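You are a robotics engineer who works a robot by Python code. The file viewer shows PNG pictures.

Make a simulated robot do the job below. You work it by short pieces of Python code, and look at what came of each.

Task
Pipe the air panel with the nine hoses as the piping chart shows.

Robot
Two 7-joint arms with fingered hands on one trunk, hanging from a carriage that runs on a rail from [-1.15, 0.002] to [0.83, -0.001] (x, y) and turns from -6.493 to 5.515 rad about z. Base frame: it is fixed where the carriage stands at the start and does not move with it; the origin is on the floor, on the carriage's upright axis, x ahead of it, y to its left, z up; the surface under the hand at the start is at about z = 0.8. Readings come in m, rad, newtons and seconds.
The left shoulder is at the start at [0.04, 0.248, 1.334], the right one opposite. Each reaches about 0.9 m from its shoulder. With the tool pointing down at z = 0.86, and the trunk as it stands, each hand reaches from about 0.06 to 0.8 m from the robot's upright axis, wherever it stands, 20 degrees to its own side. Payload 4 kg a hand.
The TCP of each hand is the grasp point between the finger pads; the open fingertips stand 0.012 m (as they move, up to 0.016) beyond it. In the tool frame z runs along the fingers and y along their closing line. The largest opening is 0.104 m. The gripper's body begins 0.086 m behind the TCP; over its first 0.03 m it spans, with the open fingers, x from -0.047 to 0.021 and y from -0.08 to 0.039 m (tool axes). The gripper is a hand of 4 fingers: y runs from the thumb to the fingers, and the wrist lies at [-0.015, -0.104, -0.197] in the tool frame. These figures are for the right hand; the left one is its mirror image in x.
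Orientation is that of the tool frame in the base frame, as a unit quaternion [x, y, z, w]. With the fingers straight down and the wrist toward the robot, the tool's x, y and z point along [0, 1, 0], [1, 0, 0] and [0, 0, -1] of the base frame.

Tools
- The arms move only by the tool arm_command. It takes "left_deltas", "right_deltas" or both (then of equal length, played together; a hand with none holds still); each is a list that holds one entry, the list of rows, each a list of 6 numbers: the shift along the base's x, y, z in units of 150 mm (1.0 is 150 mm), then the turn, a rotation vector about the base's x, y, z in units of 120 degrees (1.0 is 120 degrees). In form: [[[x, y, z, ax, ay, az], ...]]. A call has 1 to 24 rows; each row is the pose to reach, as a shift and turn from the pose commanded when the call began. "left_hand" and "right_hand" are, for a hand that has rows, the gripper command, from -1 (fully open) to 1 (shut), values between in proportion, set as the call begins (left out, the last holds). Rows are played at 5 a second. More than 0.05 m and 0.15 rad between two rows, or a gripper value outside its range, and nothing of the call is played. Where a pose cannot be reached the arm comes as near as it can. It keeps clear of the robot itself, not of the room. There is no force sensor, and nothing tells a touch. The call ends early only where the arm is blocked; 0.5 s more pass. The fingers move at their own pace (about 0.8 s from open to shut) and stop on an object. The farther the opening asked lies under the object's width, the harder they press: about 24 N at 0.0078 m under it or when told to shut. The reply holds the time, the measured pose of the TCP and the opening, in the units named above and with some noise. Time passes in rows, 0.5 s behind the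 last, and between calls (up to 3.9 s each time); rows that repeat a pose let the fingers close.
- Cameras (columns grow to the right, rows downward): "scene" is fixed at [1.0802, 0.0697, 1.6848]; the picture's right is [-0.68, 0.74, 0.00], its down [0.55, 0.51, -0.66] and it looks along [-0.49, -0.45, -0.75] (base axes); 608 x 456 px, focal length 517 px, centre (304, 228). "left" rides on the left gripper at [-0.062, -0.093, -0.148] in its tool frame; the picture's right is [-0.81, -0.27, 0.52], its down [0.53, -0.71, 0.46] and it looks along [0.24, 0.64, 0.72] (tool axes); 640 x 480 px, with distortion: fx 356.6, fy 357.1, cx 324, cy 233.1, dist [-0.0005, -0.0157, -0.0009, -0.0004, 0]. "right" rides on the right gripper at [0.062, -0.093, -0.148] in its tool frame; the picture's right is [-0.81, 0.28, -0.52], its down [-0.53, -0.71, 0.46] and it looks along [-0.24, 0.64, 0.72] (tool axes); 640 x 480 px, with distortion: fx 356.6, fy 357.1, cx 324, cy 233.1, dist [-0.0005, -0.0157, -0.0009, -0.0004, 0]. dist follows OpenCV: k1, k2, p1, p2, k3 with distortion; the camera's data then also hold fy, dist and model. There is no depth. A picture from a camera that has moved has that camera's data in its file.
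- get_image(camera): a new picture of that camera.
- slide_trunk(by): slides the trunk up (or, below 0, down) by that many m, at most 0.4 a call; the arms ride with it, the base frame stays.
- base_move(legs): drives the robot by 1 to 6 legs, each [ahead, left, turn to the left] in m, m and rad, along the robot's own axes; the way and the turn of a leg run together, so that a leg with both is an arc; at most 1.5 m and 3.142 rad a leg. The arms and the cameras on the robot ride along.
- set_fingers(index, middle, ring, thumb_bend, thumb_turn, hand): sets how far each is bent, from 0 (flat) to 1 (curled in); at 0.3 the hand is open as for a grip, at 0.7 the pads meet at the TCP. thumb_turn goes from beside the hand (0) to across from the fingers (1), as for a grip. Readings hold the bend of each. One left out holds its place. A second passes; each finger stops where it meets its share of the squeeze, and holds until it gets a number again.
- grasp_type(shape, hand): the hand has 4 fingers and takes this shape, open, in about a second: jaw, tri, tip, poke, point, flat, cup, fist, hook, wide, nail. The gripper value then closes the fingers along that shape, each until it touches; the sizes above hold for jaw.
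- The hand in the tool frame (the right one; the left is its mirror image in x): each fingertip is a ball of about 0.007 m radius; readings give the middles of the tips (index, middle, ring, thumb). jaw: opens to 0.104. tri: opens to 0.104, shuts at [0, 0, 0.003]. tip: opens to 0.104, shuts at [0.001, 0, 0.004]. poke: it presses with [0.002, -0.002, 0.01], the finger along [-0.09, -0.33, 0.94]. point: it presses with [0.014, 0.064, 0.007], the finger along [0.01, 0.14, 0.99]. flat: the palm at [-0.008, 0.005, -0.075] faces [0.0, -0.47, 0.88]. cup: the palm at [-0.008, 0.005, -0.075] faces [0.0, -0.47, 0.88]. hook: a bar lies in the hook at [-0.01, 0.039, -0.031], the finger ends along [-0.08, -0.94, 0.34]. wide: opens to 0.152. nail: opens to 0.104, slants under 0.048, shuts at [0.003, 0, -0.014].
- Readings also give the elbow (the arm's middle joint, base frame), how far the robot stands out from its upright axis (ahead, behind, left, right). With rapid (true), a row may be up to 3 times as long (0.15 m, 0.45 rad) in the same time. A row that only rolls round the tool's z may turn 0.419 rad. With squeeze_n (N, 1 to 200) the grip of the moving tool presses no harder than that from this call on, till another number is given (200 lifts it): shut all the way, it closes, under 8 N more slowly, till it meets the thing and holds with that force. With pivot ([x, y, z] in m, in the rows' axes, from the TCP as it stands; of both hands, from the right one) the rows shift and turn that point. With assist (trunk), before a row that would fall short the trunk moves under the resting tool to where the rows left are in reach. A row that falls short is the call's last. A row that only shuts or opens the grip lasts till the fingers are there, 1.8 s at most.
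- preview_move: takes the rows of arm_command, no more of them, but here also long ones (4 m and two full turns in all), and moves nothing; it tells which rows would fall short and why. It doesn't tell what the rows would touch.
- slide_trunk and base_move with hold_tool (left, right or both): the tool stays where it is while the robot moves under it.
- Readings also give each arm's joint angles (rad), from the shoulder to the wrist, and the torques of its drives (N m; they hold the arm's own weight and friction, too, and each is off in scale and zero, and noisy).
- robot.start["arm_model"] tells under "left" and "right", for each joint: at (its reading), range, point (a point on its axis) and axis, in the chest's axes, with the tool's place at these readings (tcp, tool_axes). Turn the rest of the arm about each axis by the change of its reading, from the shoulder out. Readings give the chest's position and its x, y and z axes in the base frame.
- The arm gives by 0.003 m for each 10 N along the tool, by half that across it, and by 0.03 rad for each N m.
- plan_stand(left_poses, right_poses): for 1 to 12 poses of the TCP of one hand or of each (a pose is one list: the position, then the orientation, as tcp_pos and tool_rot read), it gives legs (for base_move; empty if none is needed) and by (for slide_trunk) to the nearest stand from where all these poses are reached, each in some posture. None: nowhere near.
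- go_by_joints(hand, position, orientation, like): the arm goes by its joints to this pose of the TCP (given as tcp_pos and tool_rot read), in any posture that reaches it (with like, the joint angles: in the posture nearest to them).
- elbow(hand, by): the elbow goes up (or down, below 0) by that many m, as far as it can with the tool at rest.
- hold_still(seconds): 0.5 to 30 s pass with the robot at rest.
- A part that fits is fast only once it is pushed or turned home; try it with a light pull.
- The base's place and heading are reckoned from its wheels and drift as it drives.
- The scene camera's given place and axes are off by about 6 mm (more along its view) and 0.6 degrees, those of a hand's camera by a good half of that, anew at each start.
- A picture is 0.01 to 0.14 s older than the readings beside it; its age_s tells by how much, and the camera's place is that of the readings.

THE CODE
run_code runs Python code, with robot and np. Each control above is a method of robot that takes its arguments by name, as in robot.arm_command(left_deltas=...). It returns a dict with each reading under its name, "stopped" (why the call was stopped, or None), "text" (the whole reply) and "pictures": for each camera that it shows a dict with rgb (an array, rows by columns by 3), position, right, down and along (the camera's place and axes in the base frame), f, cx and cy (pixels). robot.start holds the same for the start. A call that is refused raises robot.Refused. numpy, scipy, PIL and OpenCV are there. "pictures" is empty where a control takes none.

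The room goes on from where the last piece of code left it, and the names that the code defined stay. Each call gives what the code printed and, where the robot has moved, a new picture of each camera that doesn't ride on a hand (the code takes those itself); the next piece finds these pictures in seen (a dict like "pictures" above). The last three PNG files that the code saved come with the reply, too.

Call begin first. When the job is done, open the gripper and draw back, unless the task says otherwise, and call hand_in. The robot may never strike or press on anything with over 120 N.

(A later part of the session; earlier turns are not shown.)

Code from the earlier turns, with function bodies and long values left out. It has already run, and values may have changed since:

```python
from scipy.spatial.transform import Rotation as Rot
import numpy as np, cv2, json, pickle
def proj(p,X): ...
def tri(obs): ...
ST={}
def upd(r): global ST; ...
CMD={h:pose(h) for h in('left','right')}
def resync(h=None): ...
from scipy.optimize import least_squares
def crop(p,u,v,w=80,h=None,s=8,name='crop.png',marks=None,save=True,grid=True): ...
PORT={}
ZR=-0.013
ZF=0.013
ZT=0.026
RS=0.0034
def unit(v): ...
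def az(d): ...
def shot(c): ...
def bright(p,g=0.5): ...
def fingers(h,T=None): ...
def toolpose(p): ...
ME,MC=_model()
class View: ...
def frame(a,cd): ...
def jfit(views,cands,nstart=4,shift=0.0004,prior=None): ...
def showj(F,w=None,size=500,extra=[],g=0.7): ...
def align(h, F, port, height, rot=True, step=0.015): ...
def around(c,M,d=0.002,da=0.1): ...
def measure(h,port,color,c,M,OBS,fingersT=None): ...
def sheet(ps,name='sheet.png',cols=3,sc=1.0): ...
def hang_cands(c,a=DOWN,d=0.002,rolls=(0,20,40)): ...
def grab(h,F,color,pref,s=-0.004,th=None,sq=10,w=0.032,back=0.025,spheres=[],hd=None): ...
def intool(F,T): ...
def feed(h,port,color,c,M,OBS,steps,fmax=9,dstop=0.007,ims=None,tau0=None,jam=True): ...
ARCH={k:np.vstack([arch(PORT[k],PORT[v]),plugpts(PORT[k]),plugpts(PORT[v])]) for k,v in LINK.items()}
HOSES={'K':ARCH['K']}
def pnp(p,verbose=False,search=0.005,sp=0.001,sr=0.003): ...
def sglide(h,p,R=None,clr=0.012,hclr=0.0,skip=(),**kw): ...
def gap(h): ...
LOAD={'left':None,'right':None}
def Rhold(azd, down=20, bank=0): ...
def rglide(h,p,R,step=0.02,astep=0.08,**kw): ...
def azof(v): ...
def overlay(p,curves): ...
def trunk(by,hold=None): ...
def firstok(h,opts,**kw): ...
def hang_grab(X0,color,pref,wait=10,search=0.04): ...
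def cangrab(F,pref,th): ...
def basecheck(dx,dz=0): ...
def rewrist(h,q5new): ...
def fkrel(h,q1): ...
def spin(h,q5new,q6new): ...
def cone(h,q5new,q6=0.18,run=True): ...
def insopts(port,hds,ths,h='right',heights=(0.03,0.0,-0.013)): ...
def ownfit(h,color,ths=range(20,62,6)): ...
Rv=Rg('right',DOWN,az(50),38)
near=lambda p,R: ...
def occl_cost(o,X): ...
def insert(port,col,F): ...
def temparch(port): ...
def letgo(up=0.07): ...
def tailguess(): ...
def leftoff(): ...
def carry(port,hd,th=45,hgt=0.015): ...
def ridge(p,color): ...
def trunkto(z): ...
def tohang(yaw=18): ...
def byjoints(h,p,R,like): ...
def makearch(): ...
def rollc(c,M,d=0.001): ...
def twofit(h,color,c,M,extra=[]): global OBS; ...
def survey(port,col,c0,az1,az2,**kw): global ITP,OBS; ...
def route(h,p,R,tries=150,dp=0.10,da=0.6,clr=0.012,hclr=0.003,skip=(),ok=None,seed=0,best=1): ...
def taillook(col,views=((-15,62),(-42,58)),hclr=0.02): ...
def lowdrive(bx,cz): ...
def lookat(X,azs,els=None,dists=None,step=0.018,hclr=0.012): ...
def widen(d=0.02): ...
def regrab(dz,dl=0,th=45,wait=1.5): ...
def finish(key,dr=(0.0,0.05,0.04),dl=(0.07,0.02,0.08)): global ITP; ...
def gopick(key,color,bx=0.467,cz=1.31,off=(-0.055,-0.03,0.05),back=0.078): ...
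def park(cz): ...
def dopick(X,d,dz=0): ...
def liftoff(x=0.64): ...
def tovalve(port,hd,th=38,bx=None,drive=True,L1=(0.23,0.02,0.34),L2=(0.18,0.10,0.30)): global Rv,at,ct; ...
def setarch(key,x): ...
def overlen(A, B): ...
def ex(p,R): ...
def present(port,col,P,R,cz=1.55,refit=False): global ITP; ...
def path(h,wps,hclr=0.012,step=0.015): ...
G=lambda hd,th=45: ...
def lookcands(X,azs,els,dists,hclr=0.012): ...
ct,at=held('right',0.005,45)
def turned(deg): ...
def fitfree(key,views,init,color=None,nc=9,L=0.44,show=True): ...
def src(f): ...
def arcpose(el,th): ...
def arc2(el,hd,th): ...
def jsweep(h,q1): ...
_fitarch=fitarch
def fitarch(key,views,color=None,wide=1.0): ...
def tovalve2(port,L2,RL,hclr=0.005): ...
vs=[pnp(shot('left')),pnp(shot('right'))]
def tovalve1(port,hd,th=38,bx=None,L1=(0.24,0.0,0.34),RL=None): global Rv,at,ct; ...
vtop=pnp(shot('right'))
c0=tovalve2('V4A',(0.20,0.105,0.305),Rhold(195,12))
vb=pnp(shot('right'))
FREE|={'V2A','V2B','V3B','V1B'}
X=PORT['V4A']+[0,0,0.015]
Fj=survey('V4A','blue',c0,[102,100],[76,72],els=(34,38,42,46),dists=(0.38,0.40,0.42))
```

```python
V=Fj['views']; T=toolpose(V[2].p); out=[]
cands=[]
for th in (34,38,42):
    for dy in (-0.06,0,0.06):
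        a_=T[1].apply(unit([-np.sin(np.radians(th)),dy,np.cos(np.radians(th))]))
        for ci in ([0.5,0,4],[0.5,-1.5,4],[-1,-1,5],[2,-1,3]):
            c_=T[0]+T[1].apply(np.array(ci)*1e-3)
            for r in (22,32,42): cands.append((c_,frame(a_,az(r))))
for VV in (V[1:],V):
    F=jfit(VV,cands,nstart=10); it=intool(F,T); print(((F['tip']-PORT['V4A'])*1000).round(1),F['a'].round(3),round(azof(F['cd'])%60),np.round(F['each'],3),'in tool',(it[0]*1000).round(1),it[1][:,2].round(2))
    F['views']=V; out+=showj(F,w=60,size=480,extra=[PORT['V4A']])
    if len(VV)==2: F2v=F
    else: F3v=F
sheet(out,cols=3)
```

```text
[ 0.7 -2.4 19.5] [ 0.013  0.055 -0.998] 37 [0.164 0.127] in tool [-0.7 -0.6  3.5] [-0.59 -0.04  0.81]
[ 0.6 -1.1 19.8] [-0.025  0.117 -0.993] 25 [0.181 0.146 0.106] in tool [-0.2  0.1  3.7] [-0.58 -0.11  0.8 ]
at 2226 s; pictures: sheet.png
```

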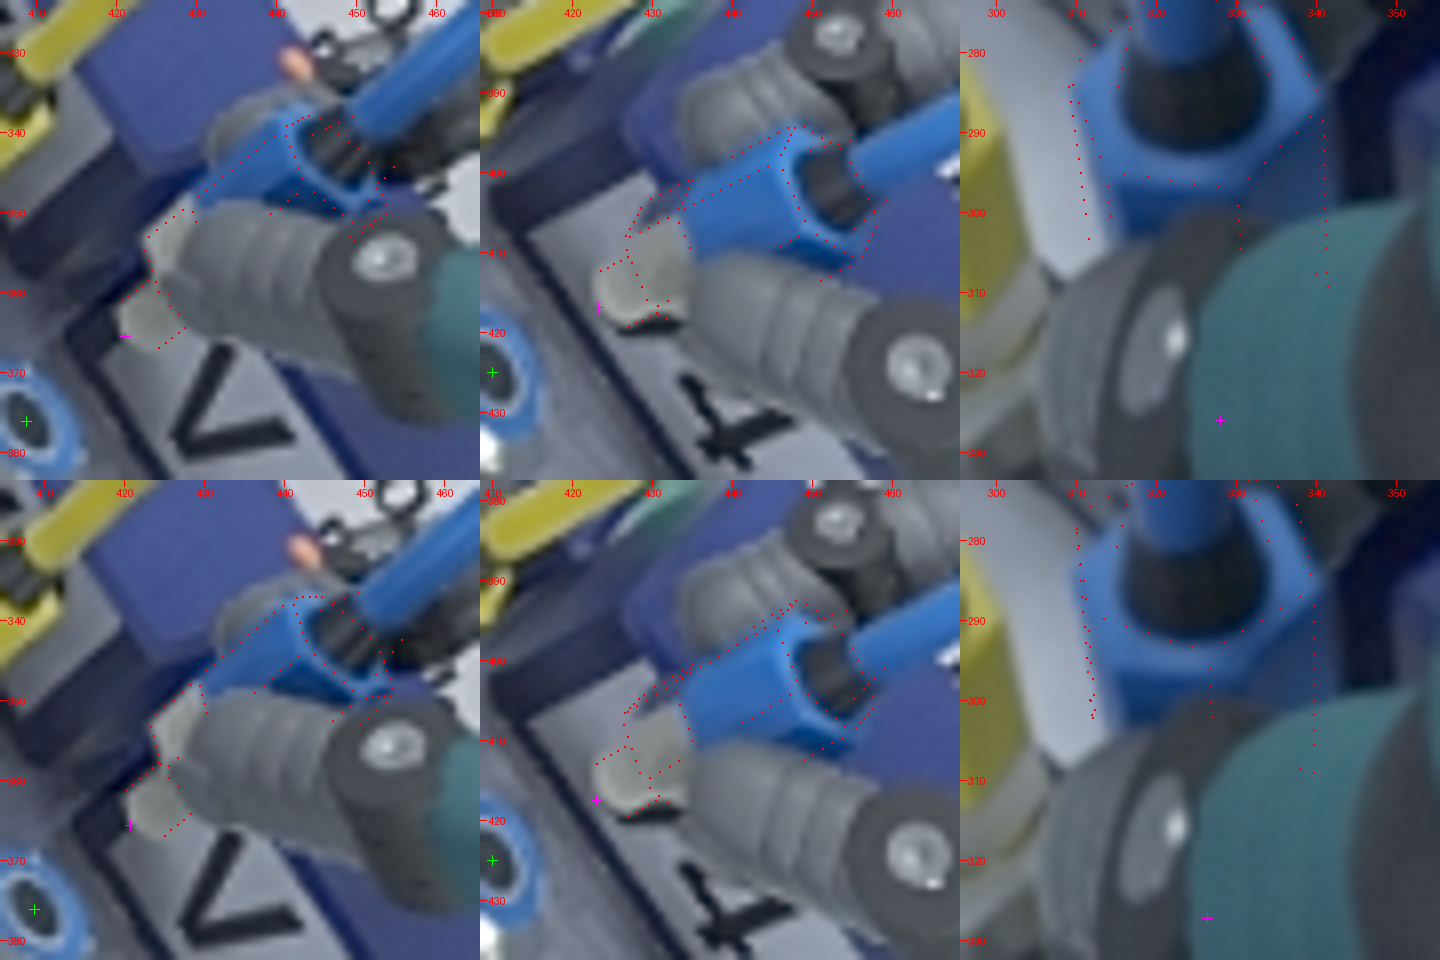

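```python
F2v['views']=V[1:]
c,M=align('right',F2v,'V4A',0.008); ITP=None; upd(robot.hold_still(seconds=0.6))
vl=pnp(shot('left')); vr=pnp(shot('right')); T=toolpose(vr); OBS=vl
V=[View(x,c,'blue',fingers('right',T)) for x in(vl,vr)]
def tcands(T,hd):
    cands=[]
    for th in (30,35,40,45,50):
        for dy in (-0.08,0,0.08):
            a_=T[1].apply(unit([-np.sin(np.radians(th)),dy,np.cos(np.radians(th))]))
            for ci in ([0.5,0,4],[0.5,-1.5,4],[-1,-1,5],[2,-1,3],[-1,-1,2.5]):
                c_=T[0]+T[1].apply(np.array(ci)*1e-3)
                for r in (-10,0,10): cands.append((c_,frame(a_,az(hd+r))))
    return cands
F=jfit(V,tcands(T,32),nstart=10); it=intool(F,T); print(((F['tip']-PORT['V4A'])*1000).round(1),F['a'].round(3),round(azof(F['cd'])%60),np.round(F['each'],3),'in tool',(it[0]*1000).round(1),it[1][:,2].round(2),gap('right'))
F1=jfit(V[1:],tcands(T,32),nstart=6); it1=intool(F1,T); print('right only',((F1['tip']-PORT['V4A'])*1000).round(1),F1['a'].round(3),round(azof(F1['cd'])%60),np.round(F1['each'],3),'in tool',(it1[0]*1000).round(1),it1[1][:,2].round(2))
F1['views']=V
sheet(showj(F,w=60,size=480,extra=[PORT['V4A']])+showj(F1,w=60,size=480,extra=[PORT['V4A']]),cols=2)
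```

```text
[-1.1  3.5  9.4] [-0.055  0.095 -0.994] 25 [0.157 0.102] in tool [ 0.5 -1.3  3.2] [-0.58 -0.14  0.8 ] 23.5
right only [-8.   0.5  8.3] [-0.249  0.029 -0.968] 39 [0.129] in tool [-2.3 -1.2  3.4] [-0.72 -0.19  0.66]
at 2228 s; pictures: scene, sheet.png
```

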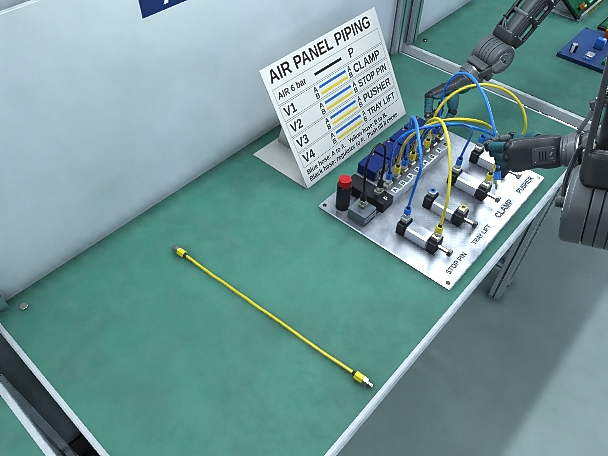

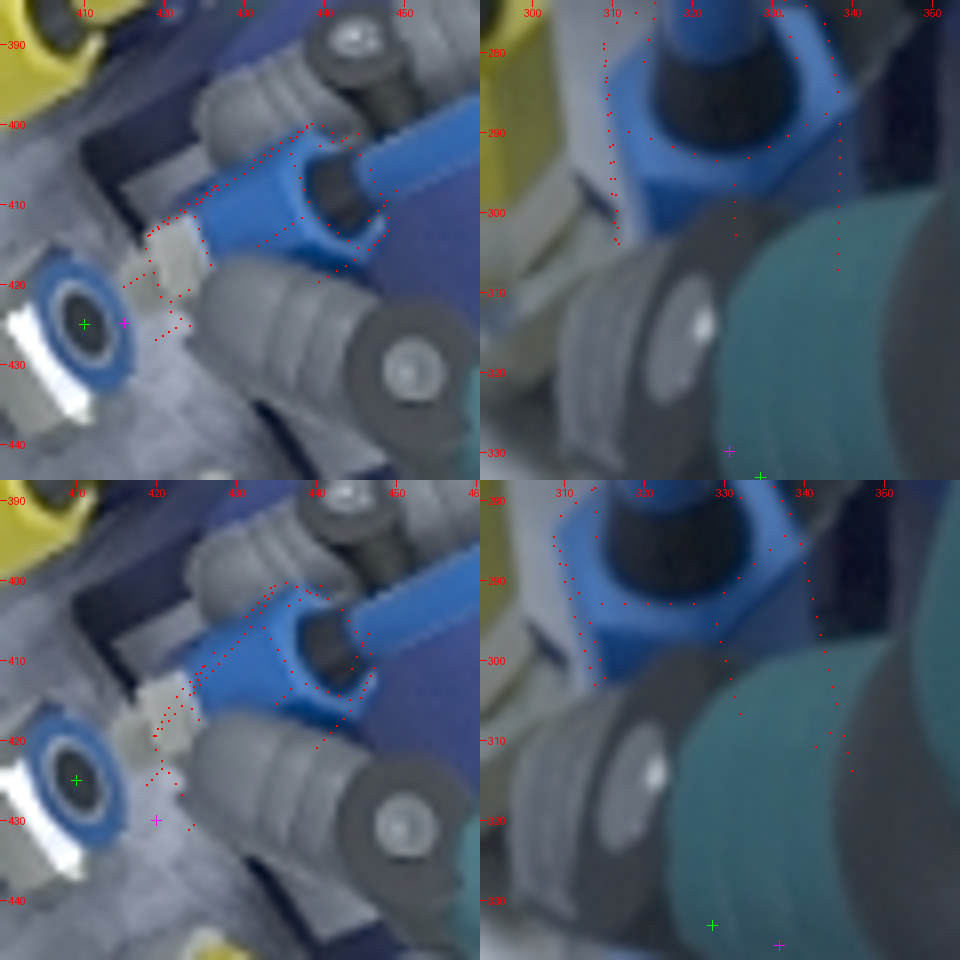

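```python
def widefit(V,T,hd,n=4000,seed=0,nstart=12):
    rng=np.random.default_rng(seed); cands=[]
    for k in range(n):
        th=rng.uniform(25,55); dy=rng.uniform(-0.3,0.35); a_=T[1].apply(unit([-np.sin(np.radians(th)),dy,np.cos(np.radians(th))]))
        c_=T[0]+T[1].apply((np.array([0,-0.5,3.5])+rng.normal(size=3)*[2,1.3,2])*1e-3); cands.append((c_,frame(a_,az(hd+rng.uniform(-15,15)))))
    return jfit(V,cands,nstart=nstart)
F=widefit(V,T,32); it=intool(F,T); print(((F['tip']-PORT['V4A'])*1000).round(1),F['a'].round(3),round(azof(F['cd'])%60),np.round(F['each'],3),'in tool',(it[0]*1000).round(1),it[1][:,2].round(2),gap('right'))
print(np.array(ST['right_fingertips'])[[0,3]])
sheet(showj(F,w=60,size=480,extra=[PORT['V4A']])+[crop(bright(vl,0.7),430,415,50,50,10,save=False),crop(bright(vr,0.7),325,295,50,50,10,save=False)],cols=2)
```

```text
[-1.3  3.5  9.4] [-0.063  0.095 -0.994] 23 [0.156 0.096] in tool [ 0.5 -1.3  3.3] [-0.58 -0.15  0.8 ] 23.5
[[ 0.0011  0.0101  0.0038]
 [ 0.0001 -0.0134  0.0029]]
at 2228 s; pictures: sheet.png
```

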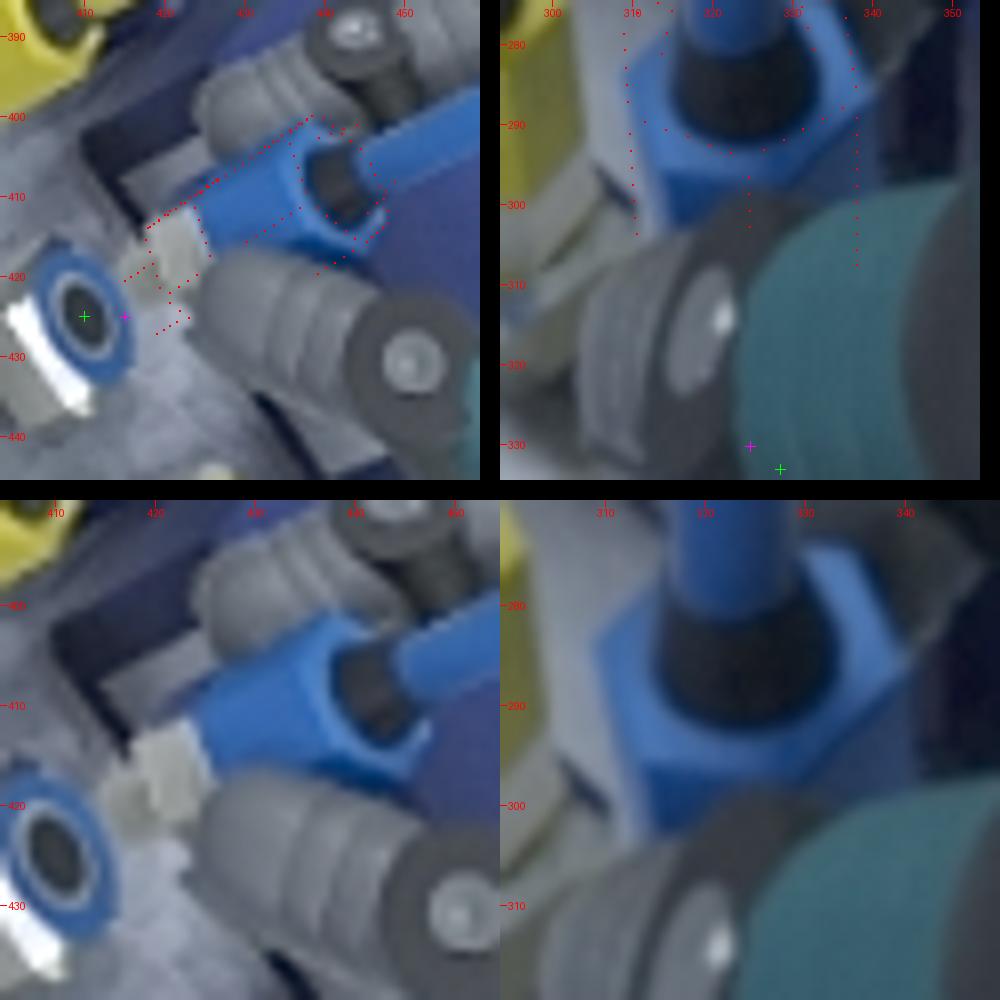

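```python
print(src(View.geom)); print(ZT)
sheet([crop(bright(vl,0.55),430,415,44,44,16,save=False),crop(bright(vr,0.5),325,290,44,44,16,save=False)],cols=2)
```

```text
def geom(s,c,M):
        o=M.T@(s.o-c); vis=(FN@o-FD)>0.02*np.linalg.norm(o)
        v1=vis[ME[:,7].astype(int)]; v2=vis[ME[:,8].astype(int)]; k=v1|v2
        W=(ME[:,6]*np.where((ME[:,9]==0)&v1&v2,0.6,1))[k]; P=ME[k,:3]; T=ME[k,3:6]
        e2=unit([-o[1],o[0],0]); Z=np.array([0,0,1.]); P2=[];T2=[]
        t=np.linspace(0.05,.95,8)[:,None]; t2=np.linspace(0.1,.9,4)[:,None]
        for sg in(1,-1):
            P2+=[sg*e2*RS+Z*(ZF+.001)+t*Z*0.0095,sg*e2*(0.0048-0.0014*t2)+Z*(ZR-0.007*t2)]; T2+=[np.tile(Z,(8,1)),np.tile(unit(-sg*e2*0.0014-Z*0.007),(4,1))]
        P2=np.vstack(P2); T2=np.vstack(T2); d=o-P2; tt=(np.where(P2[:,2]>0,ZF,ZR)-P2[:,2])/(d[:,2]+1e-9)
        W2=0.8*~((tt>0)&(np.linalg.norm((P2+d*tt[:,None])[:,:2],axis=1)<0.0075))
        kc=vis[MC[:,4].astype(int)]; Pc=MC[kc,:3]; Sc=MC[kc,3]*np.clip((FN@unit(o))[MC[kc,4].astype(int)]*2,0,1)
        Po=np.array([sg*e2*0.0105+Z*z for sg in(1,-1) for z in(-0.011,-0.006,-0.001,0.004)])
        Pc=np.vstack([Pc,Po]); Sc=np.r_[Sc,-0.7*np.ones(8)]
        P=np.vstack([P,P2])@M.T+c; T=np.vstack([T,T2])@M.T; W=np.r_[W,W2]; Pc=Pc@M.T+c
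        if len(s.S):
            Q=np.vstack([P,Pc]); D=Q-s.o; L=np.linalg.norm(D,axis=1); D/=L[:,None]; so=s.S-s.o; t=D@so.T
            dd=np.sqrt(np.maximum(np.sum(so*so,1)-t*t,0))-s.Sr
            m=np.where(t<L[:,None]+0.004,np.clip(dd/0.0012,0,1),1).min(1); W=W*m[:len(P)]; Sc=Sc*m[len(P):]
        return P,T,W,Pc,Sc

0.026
at 2228 s; pictures: sheet.png
```

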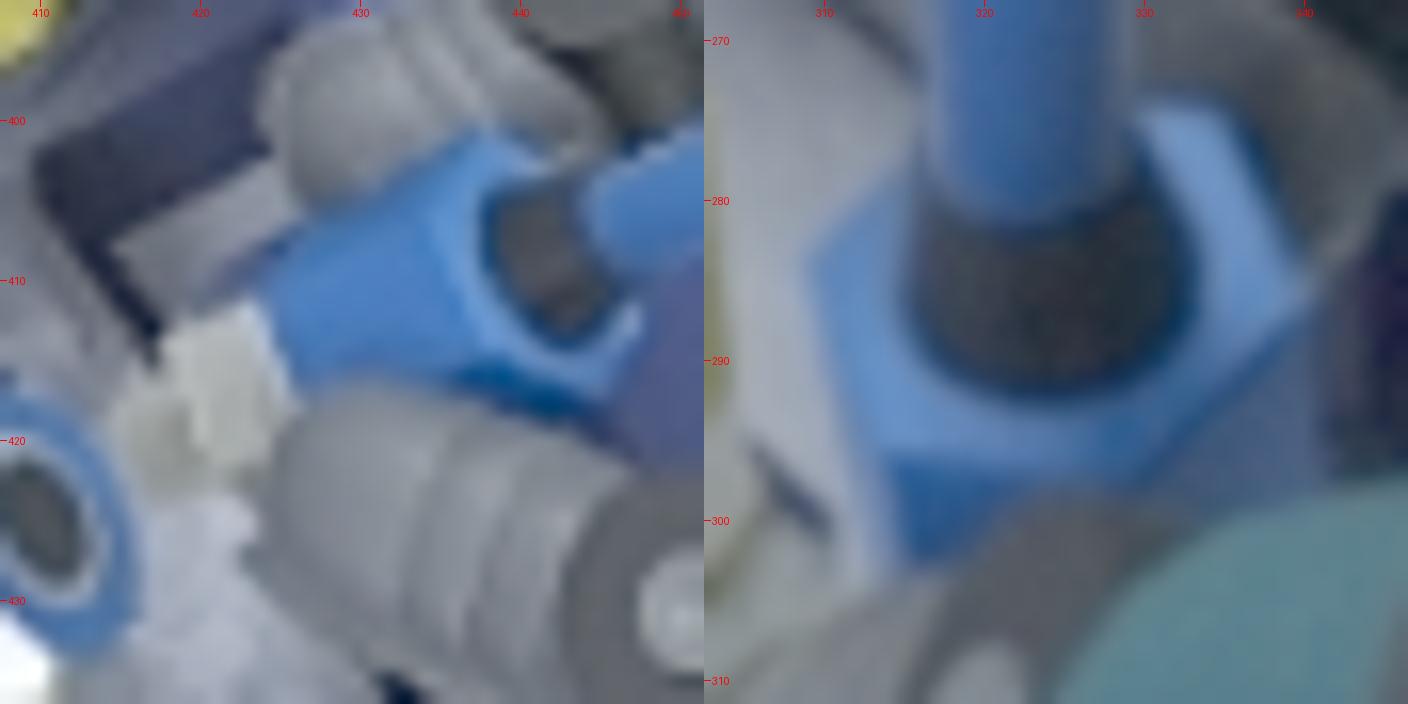

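```python
print(ZR,ZF,RS,np.unique(ME[ME[:,5]==0][:,2].round(4)),np.linalg.norm(ME[:,:2],axis=1).max())
RH=np.linalg.norm(ME[:,:2],axis=1).max(); zs=np.unique(ME[ME[:,5]==0][:,2].round(4)); ZB=zs[1]
def hexpts(c,M,z): return c+np.array([[RH*np.cos(k*np.pi/3),RH*np.sin(k*np.pi/3),z] for k in range(6)])@M.T
obs=[(vl,ZR,[(438.1,400.4),(434.3,405.3),(437.2,414.7),(445,417.5),(447.5,412.8)]),(vl,ZB,[(423.4,410.9),(426.1,417.5)]),(vl,ZF,[(417.5,413.4),(420.3,422.5)]),(vr,ZR,[(308.9,283.9),(313,295.9),(329.4,297.2),(340.5,285.3),(334.9,273.8)])]
def un(x): return F['c']+x[:3]*1e-3, Rot.from_rotvec(x[3:6]*0.05).as_matrix()@F['M']
def rs(x):
    c,M=un(x); out=[]
    for p,z,pts in obs:
        uv=proj(p,hexpts(c,M,z))
        for q in pts: d=uv-q; out+=list(d[np.argmin(np.linalg.norm(d,axis=1))])
    out+=list(1.5*(proj(vl,c+M[:,2]*(ZT-0.0008))-[415.9,420.6])); return out
best=min((least_squares(rs,np.r_[0,0,0,a,b,r]) for a in(-3,0,3) for b in(-3,0,3) for r in(-5,0,5)),key=lambda r:r.cost)
c,M=un(best.x); Fm=dict(c=c,M=M,a=M[:,2],cd=M[:,0],tip=c+M[:,2]*ZT,views=V); it=intool(Fm,T)
print(best.cost,np.round(best.fun,1)); print(((Fm['tip']-PORT['V4A'])*1000).round(1),Fm['a'].round(3),round(azof(Fm['cd'])%60),'in tool',(it[0]*1000).round(1),it[1][:,2].round(2),[round(v.score(c,M,0.6,0),3) for v in V])
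sheet(showj(Fm,w=50,size=600,extra=[PORT['V4A']]),cols=2)
```

```text
-0.013 0.013 0.0034 [-0.013  0.004  0.013] 0.008
4.450022105928241 [-0.6 -0.3 -0.   0.   0.6 -0.5 -0.4  0.2  0.2 -0.6 -0.4 -0.1  0.1  1.9 -0.2  0.1  0.1 -0.4 -0.3 -1.   0.5 -0.2  0.3  0.3 -0.3  1.  -0.3  0.1  0.5 -0.4]
[ 0.7 -3.   7.5] [ 0.002 -0.07  -0.998] 37 in tool [-1.3  0.7  4.2] [-0.62  0.03  0.79] [np.float64(0.181), np.float64(0.137)]
at 2228 s; pictures: sheet.png
```

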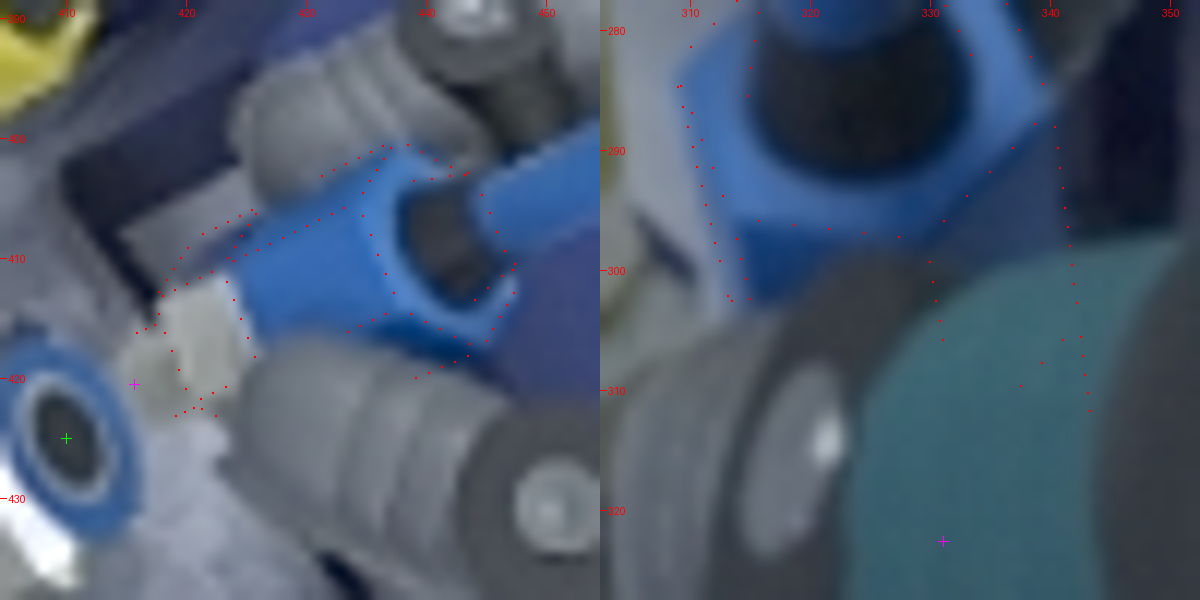

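```python
for nm,FF in(('auto',F),('manual',Fm)): print(nm,[[round(float(v.score(FF['c'],FF['M'],sg,cw)),3) for v in V] for sg,cw in((1.6,0.25),(1.6,0),(0.6,0.1),(0.6,0))])
_s=src(jfit).replace("for sg,st,mf,cw in((1.6,1.5,150,0.25),(0.6,0.7,200,0.1),(0.6,0.3,120,0.1)):","for sg,st,mf,cw in STAGES:").replace("v.score(c,M,1.6,0.25)","v.score(c,M,STAGES[0][0],STAGES[0][3])")
STAGES0=((1.6,1.5,150,0.25),(0.6,0.7,200,0.1),(0.6,0.3,120,0.1)); STAGES1=((0.6,0.7,200,0.03),(0.6,0.3,150,0.03)); exec(_s)
STAGES=STAGES1
Fj=jfit(V,[(Fm['c'],Fm['M'])]+around(Fm['c'],Fm['M'],0.0007,0.03),nstart=4); ITP=it=intool(Fj,T)
print(((Fj['tip']-PORT['V4A'])*1000).round(1),Fj['a'].round(3),round(azof(Fj['cd'])%60),Fj['each'],'in tool',(it[0]*1000).round(1),it[1][:,2].round(2))
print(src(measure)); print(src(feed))
```

```text
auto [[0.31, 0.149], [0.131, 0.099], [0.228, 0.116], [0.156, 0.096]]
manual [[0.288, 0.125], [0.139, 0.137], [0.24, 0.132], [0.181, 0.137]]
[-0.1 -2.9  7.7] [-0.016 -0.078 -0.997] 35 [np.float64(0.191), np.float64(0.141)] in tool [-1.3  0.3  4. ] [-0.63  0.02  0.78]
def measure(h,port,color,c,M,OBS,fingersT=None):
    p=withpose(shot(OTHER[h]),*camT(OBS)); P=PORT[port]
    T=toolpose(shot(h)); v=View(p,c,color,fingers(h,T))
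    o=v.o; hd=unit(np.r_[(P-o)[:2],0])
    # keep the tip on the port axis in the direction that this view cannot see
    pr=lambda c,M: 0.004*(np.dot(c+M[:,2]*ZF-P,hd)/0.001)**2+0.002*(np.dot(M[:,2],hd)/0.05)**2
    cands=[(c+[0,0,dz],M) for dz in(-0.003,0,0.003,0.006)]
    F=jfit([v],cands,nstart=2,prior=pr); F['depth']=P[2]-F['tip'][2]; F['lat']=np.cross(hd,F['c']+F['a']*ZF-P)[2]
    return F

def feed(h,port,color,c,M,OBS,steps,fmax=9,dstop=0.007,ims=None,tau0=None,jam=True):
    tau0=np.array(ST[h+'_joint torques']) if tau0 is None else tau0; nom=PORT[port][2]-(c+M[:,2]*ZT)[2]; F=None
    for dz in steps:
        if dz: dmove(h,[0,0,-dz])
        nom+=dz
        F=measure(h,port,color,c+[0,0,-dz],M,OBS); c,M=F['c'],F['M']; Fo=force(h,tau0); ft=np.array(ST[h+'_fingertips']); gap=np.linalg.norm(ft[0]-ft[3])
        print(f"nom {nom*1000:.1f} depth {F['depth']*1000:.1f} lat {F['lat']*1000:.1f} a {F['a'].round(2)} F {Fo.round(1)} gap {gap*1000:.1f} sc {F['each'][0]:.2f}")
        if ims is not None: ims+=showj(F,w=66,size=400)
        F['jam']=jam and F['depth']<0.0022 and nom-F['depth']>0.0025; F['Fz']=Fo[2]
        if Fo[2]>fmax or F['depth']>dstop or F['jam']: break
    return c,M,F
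at 2228 s; pictures: none, as the robot has not moved
```

```python
STAGES=STAGES2=((1.6,1.0,100,0.03),(0.6,0.7,200,0.03),(0.6,0.3,120,0.03))
c,M,ok=insert('V4A','blue',Fj); print(ok,gap('left'))
```

```text
aligned [-1.  -0.3  5.5] [-0.004 -0.01  -1.   ]
servo [0.2 0.9 4.5] [-0.003 -0.01  -1.   ] [0.155 0.144] in tool [-1.3  0.3  3.9] [-0.63  0.02  0.77] 23.5
servo [0.6 1.1 3.6] [ 0.004 -0.001 -1.   ] [0.161 0.142] in tool [-1.2  0.3  4.1] [-0.63  0.02  0.78] 23.5
servo [-0.3  0.5  3.3] [-0.001 -0.005 -1.   ] [0.156 0.14 ] in tool [-1.3  0.3  4. ] [-0.63  0.02  0.78] 23.5
nom 2.0 depth 1.3 lat 0.7 a [-0.01 -0.   -1.  ] F [-0.6 -0.   0.9] gap 23.5 sc 0.18
nom 4.0 depth 2.3 lat 0.4 a [-0.03 -0.03 -1.  ] F [-0.2 -0.7  1.9] gap 23.5 sc 0.17
nom 7.0 depth 3.8 lat 1.3 a [ 0.   -0.01 -1.  ] F [ 0.5 -1.   4.5] gap 23.3 sc 0.17
nom 10.0 depth 6.2 lat -0.2 a [-0.08  0.02 -1.  ] F [-0.3 -0.3  6.1] gap 22.5 sc 0.18
home depth 6.6 a [-0.04  0.01 -1.  ] F [ 1.  -0.6  8.2] gap 22.6 sc 0.18
home depth 7.3 a [-0.06  0.02 -1.  ] F [-0.3  1.4 14.6] gap 22.0 sc 0.19
home depth 9.1 a [-0.06  0.01 -1.  ] F [-1.4  0.7 18.4] gap 22.5 sc 0.19
home depth 10.5 a [-0.03  0.01 -1.  ] F [-0.3  0.9 17.6] gap 22.5 sc 0.17
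home depth 13.1 a [-0.03  0.05 -1.  ] F [-1.   3.3 20.8] gap 22.8 sc 0.17
pull [ 2.1 -3.4 -5.5] depth 14.6
holds True
True 17.3
at 2240 s; pictures: scene, sheet.png
```

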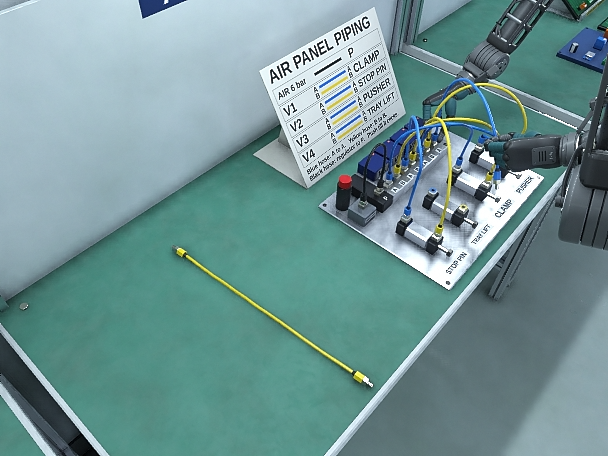

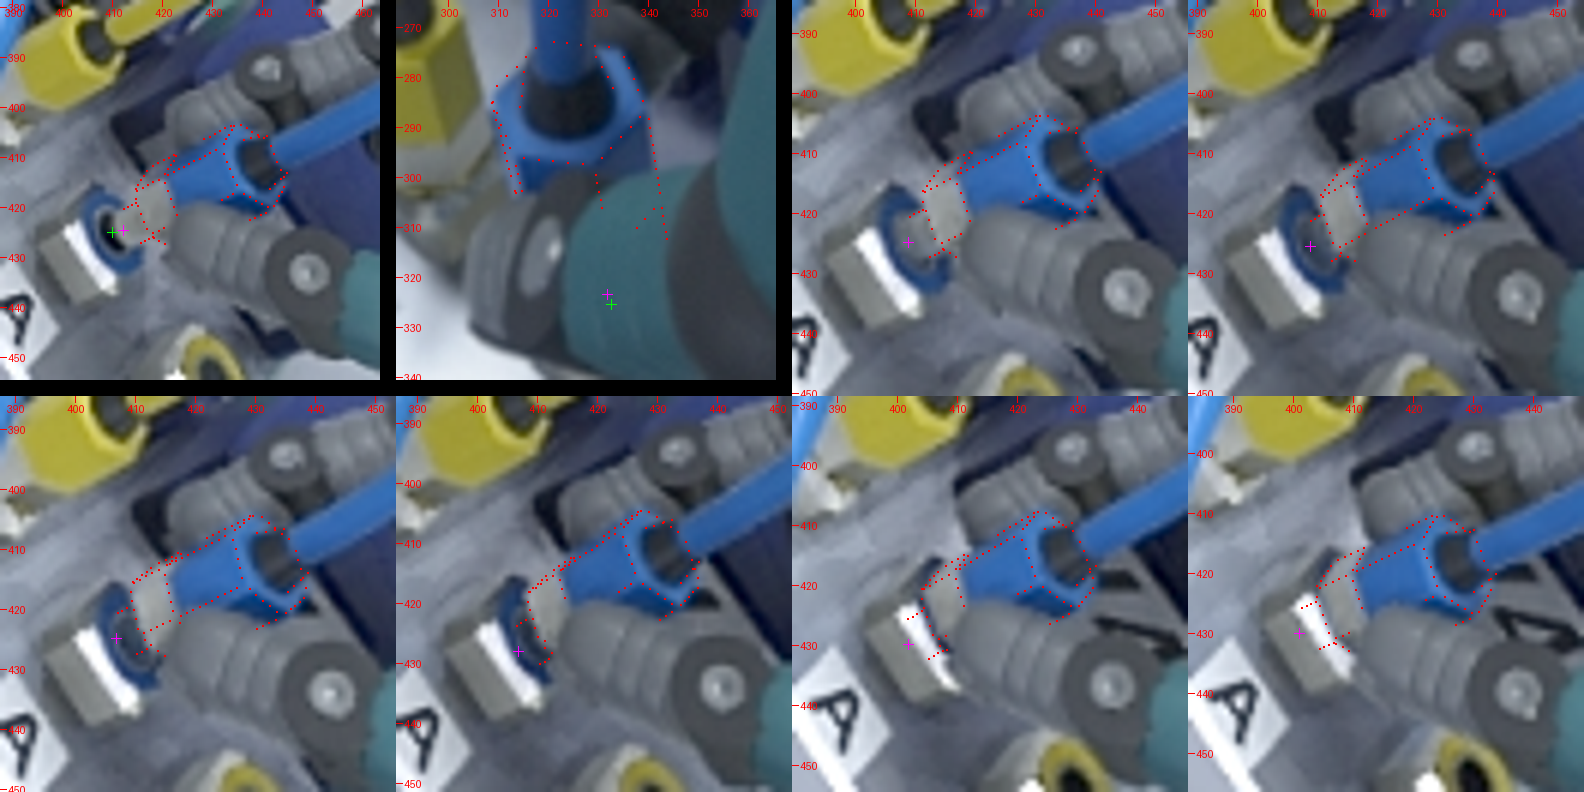

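```python
ITP=None; letgo(0.10)
t,_=CMD['left']; print(t)
rglide('left',[t[0]+0.01,t[1]+0.02,1.04],CMD['left'][1],step=0.018,astep=0.08,hclr=0.008,dp=0.03,da=0.2)
rglide('left',[0.25,-0.17,1.05],Rhold(184,0),step=0.018,astep=0.08,hclr=0.008,dp=0.03,da=0.3)
trunk(1.55-ST['chest position'][2],'left')
temparch('V4A'); ARCH['tmp']=HOSES['tmp']
v0=pnp(shot('right'))
rglide('right',[0.02,-0.36,1.19],G(5,45),step=0.02,hclr=0.025); upd(robot.hold_still(seconds=1))
vs=[v0,pnp(shot('left')),pnp(shot('right'))]
_fitarch('tmp',vs,color='blue',wide=2); fitfree('tmp',vs,HOSES['tmp'][:49:6],color='blue',L=0.385); print(HOSES['tmp'][:49:6].round(3))
sheet([overlay(x,[HOSES[k][:49:2] for k in ('tmp','V3B')]) for x in vs],cols=2); print(gap('left'))
```

```text
[ 0.2    -0.1991  1.022 ]
route left 0 [0.103 0.051 0.262 0.445] [-0.42  0.52 -1.31  1.89  1.71  1.56  0.05]
route left 0 [0.081 0.023 0.27  0.57 ] [ 0.    1.02 -1.54  1.73  0.84  1.04  1.09]
trunk [0.1361, 0.0004, 1.5486] None
route right 0 [0.197 0.08  0.28  0.187] [ 0.2   1.27 -0.95  2.33  0.35 -0.37  1.59]
tmp [ 14.  -6. -31.  15.   6.  18.] 433
tmp 263
[[ 0.089 -0.375  0.888]
 [ 0.095 -0.366  0.935]
 [ 0.106 -0.351  0.979]
 [ 0.115 -0.328  1.019]
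 [ 0.137 -0.296  1.042]
 [ 0.161 -0.26   1.059]
 [ 0.189 -0.223  1.072]
 [ 0.224 -0.189  1.074]
 [ 0.263 -0.168  1.053]]
14.7
at 2258 s; pictures: scene, sheet.png
```

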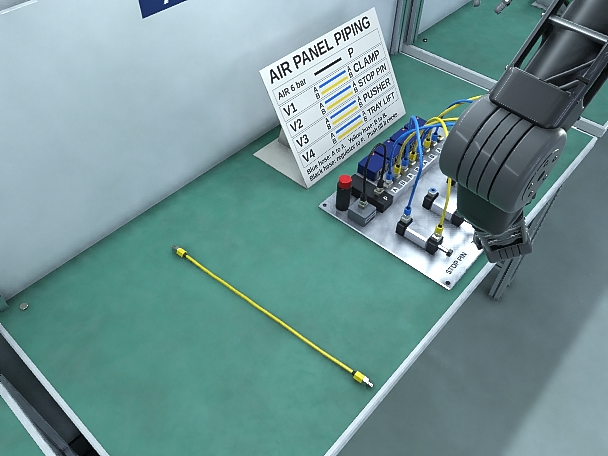

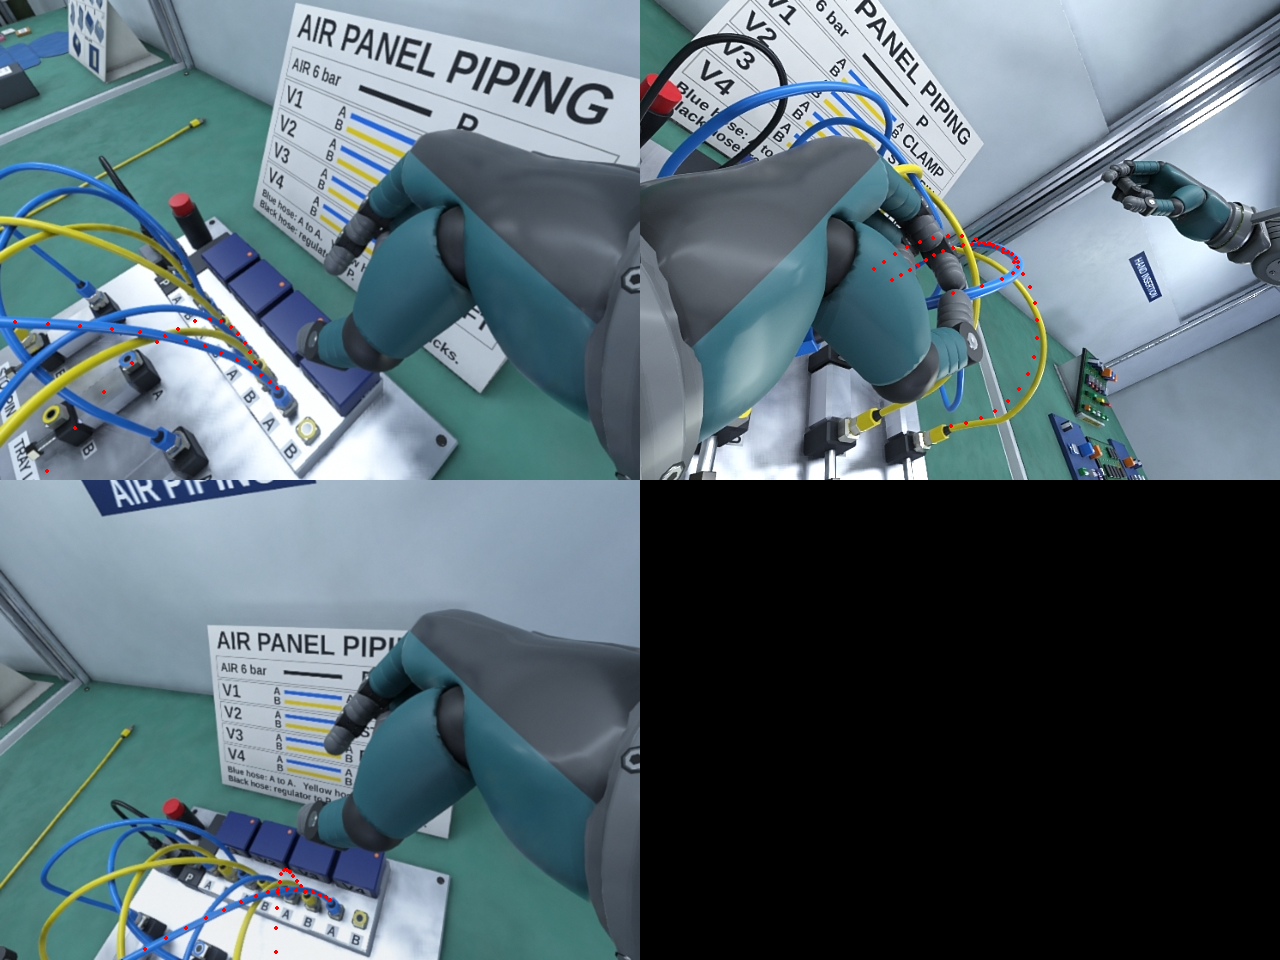

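```python
_fitarch('V3B',vs,wide=2); fitfree('V3B',vs,HOSES['V3B'][:49:6],L=0.44); print(HOSES['V3B'][:49:8].round(3).tolist())
widen(0.015); STAGES=STAGES0
Fa=taillook('blue',hclr=0.015)
```

```text
V3B [-32.  10.  19.  -4. -12.  -4.] 602
V3B 463
[[0.122, -0.375, 0.888], [0.105, -0.35, 1.006], [0.113, -0.314, 1.019], [0.086, -0.255, 1.045], [0.059, -0.196, 1.02], [0.033, -0.181, 0.958], [0.019, -0.201, 0.89]]
route right 4 [0.146 0.023 0.043 0.1  ] [-1.02 -0.19 -0.29  1.74 -1.08  0.44  1.71]
route right 0 [0.153 0.051 0.038 0.191] [-0.96 -0.08 -0.7   1.55  0.72  0.74  0.16]
locate [ 0.3547 -0.283   0.8635] [-0.008  0.078 -0.997] corner az 19 col [0.41, 0.57] res 3.0 [np.float64(0.18), np.float64(0.075)]
refit [ 0.3551 -0.2836  0.8627] [-0.04  0.12 -0.99] 20 [np.float64(0.181), np.float64(0.074)]
[-0.918, -0.028, -0.757, 1.552, 0.85, 0.777, 0.086]
at 2269 s; pictures: scene, sheet.png
```

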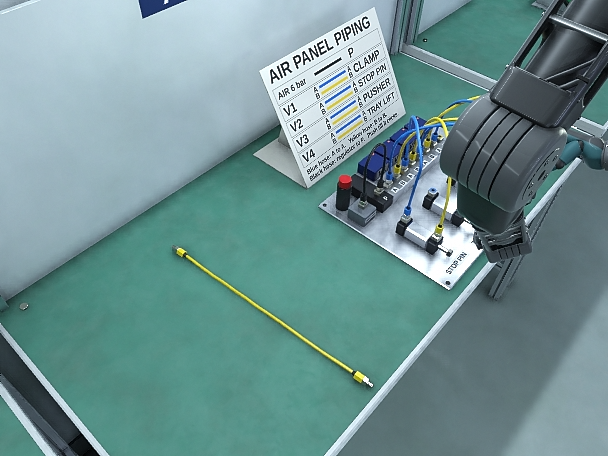

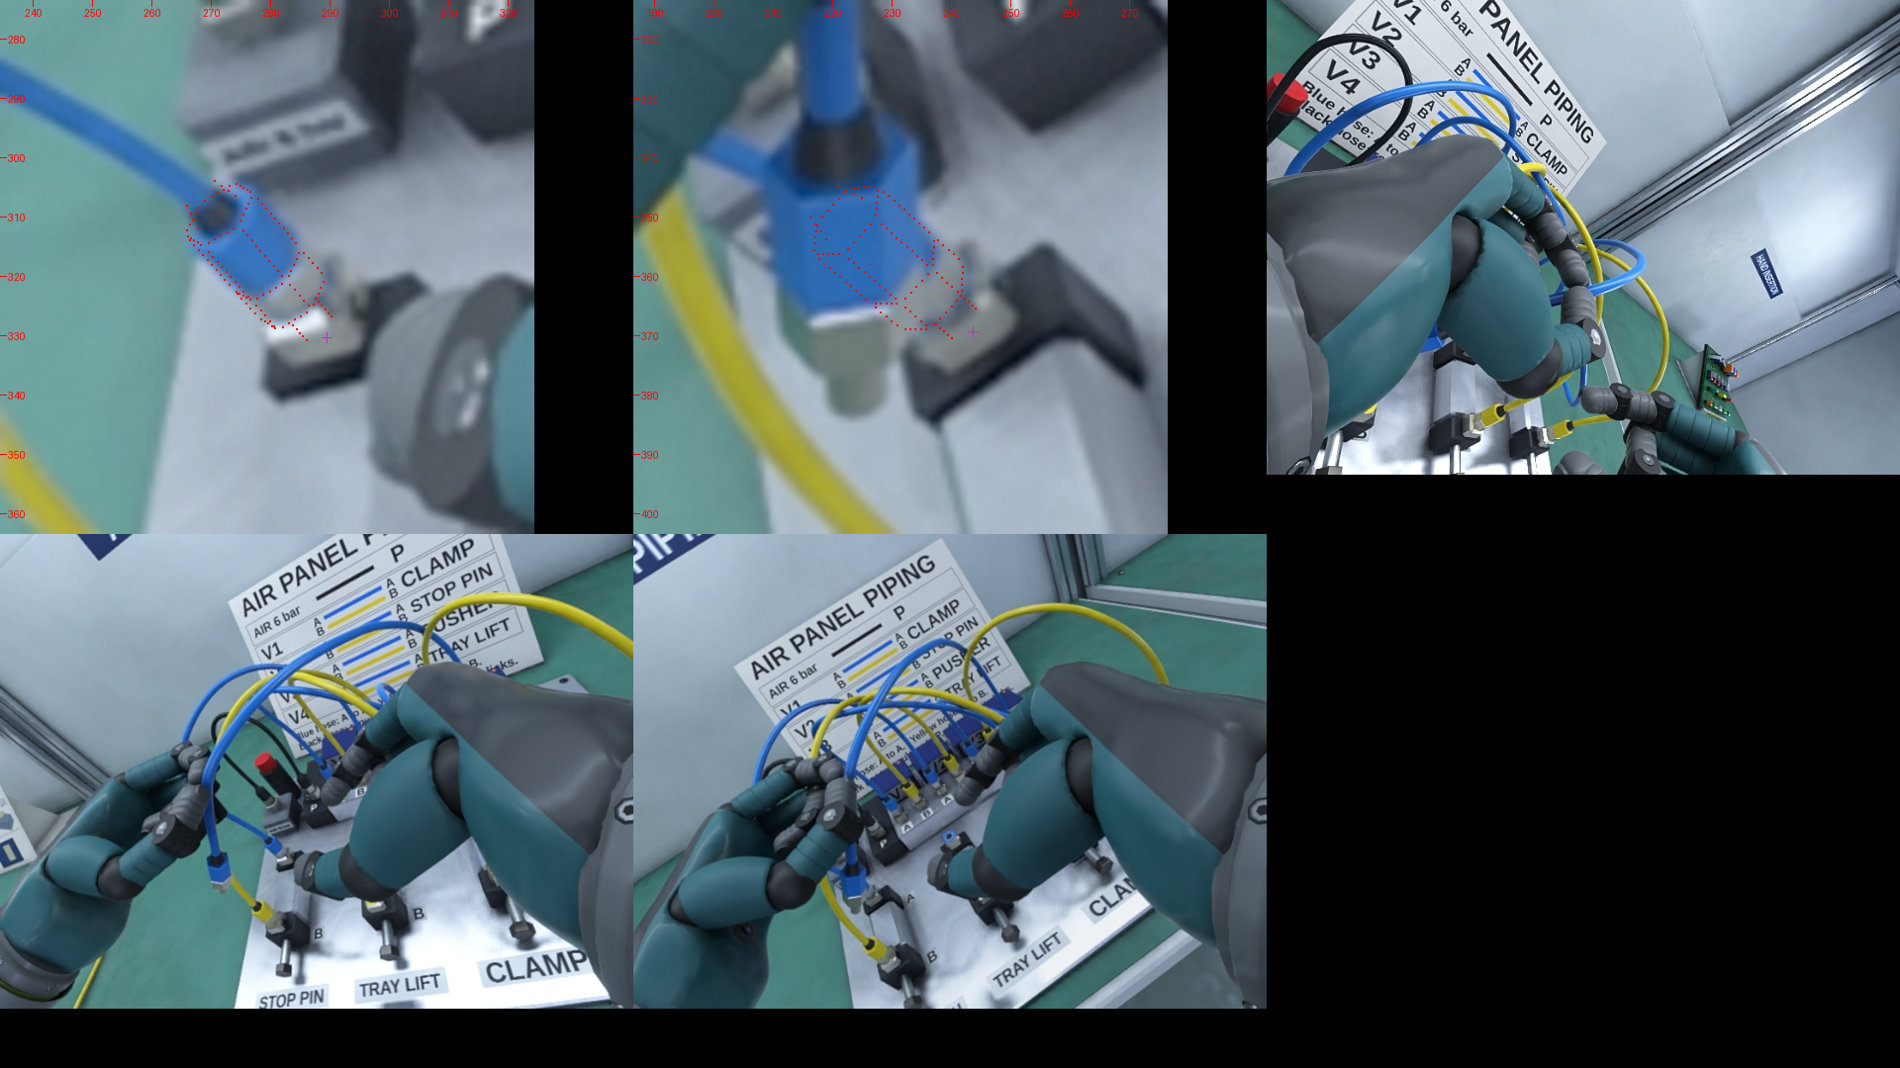

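```python
ps=[v.p for v in Fa['views']]
c,e=tri([(ps[0],221,339),(ps[1],222,356)]); print(c,e)
V=[View(p,c,'blue',fingers('left')) for p in ps]; cands=[]
for ax_ in (0.1,0.3,0.5):
    for ay_ in (-0.1,0.15,0.4): cands+=hang_cands(c,unit([ax_,ay_,-1]),0.002,(0,15,30,45))
STAGES=((1.6,1.5,150,0.1),(0.6,0.7,200,0.03),(0.6,0.3,120,0.03))
Fa=jfit(V,cands,nstart=8); Fa=jfit(V,rollc(Fa['c'],Fa['M'],0.0015)+around(Fa['c'],Fa['M'],0.002,0.15),nstart=5)
print(Fa['c'],Fa['a'].round(2),round(azof(Fa['cd'])%60),Fa['each']); sheet(showj(Fa,w=70,size=560),cols=2)
LOAD['left']=None
for pref in (-30,-80):
    for th in (48,55): cangrab(Fa,pref,th)
insopts('TA',[-100,-90,-80,-70,-60,-50],[48,55,60])
```

```text
[ 0.3038 -0.1691  0.9819] [array([0.7, 1.4]), array([-1.1, -1.2])]
[ 0.3019 -0.1679  0.9835] [ 0.52  0.05 -0.85] 55 [np.float64(0.18), np.float64(0.168)]
48 -12 (array([-0.25,  0.23, -1.19,  1.33,  0.88,  0.54,  0.69]), array([0.099, 0.026, 0.018, 0.354])) True 
55 -12 (array([-0.19,  0.2 , -1.26,  1.2 ,  0.78,  0.69,  0.91]), array([0.091, 0.027, 0.02 , 0.375])) True 
48 -71 (array([-0.63, -0.21, -0.96,  1.31,  1.53,  0.98,  0.21]), array([0.121, 0.045, 0.001, 0.193])) True 
55 -71 (array([-0.58, -0.22, -0.99,  1.19,  1.41,  1.05,  0.43]), array([0.117, 0.047, 0.006, 0.18 ])) True 
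TA th 48 -100:10/0 -90:10/6 -80:10/12 -70:10/9 -60:10/-1 -50:10/-15
TA th 55 -100:10/7 -90:10/14 -80:10/27 -70:10/8 -60:10/-8 -50:10/-6
TA th 60 -100:10/10 -90:10/20 -80:10/25 -70:10/8 -60:10/0 -50:10/7
at 2269 s; pictures: scene, sheet.png
```

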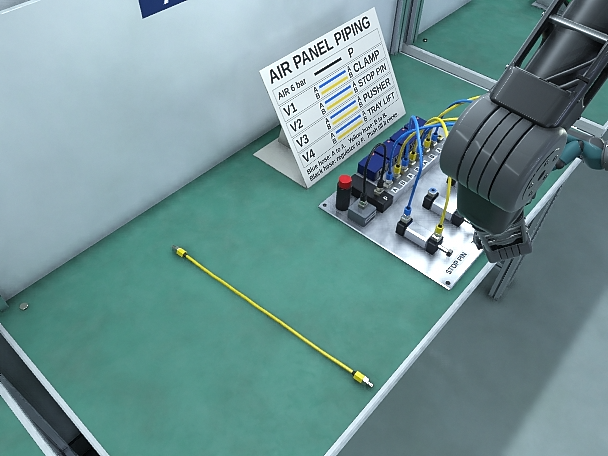

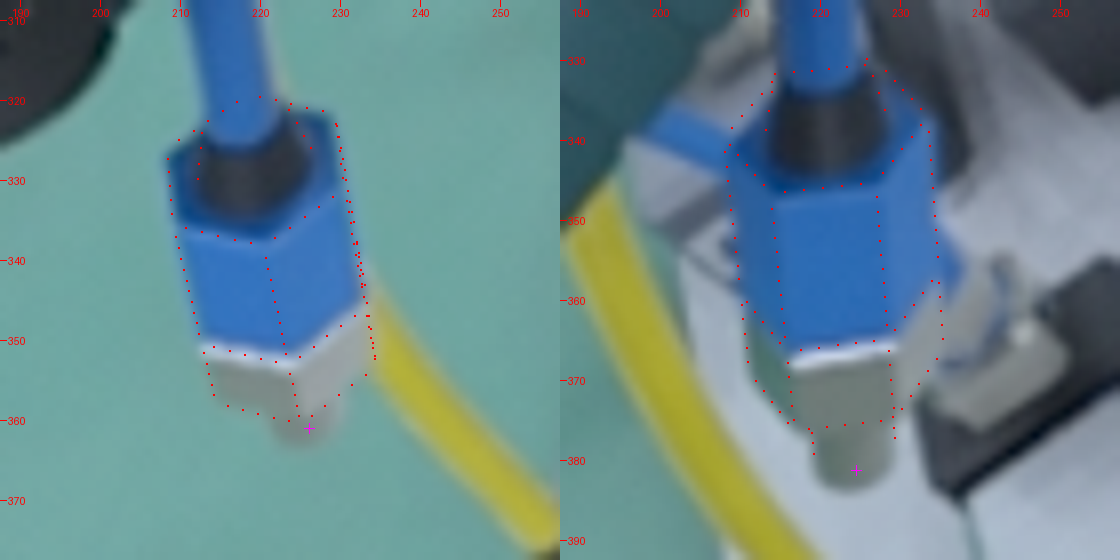

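```python
print(cangrab(Fa,-20,50))
ims=grab('right',Fa,'blue',-20,s=-0.004,th=50,spheres=fingers('left')); sheet(ims+[shot('left')],cols=3)
```

```text
50 -12 (array([-0.23,  0.23, -1.21,  1.29,  0.85,  0.58,  0.76]), array([0.097, 0.026, 0.019, 0.36 ])) True 
True
grab shift [1.1 0.7 0.5] col 0.65 [np.float64(0.178)]
closed 0.0099 [0.0018 0.0098 0.005 ] [-0.0002 -0.013   0.0034] gap 22.9
at 2274 s; pictures: scene, sheet.png
```

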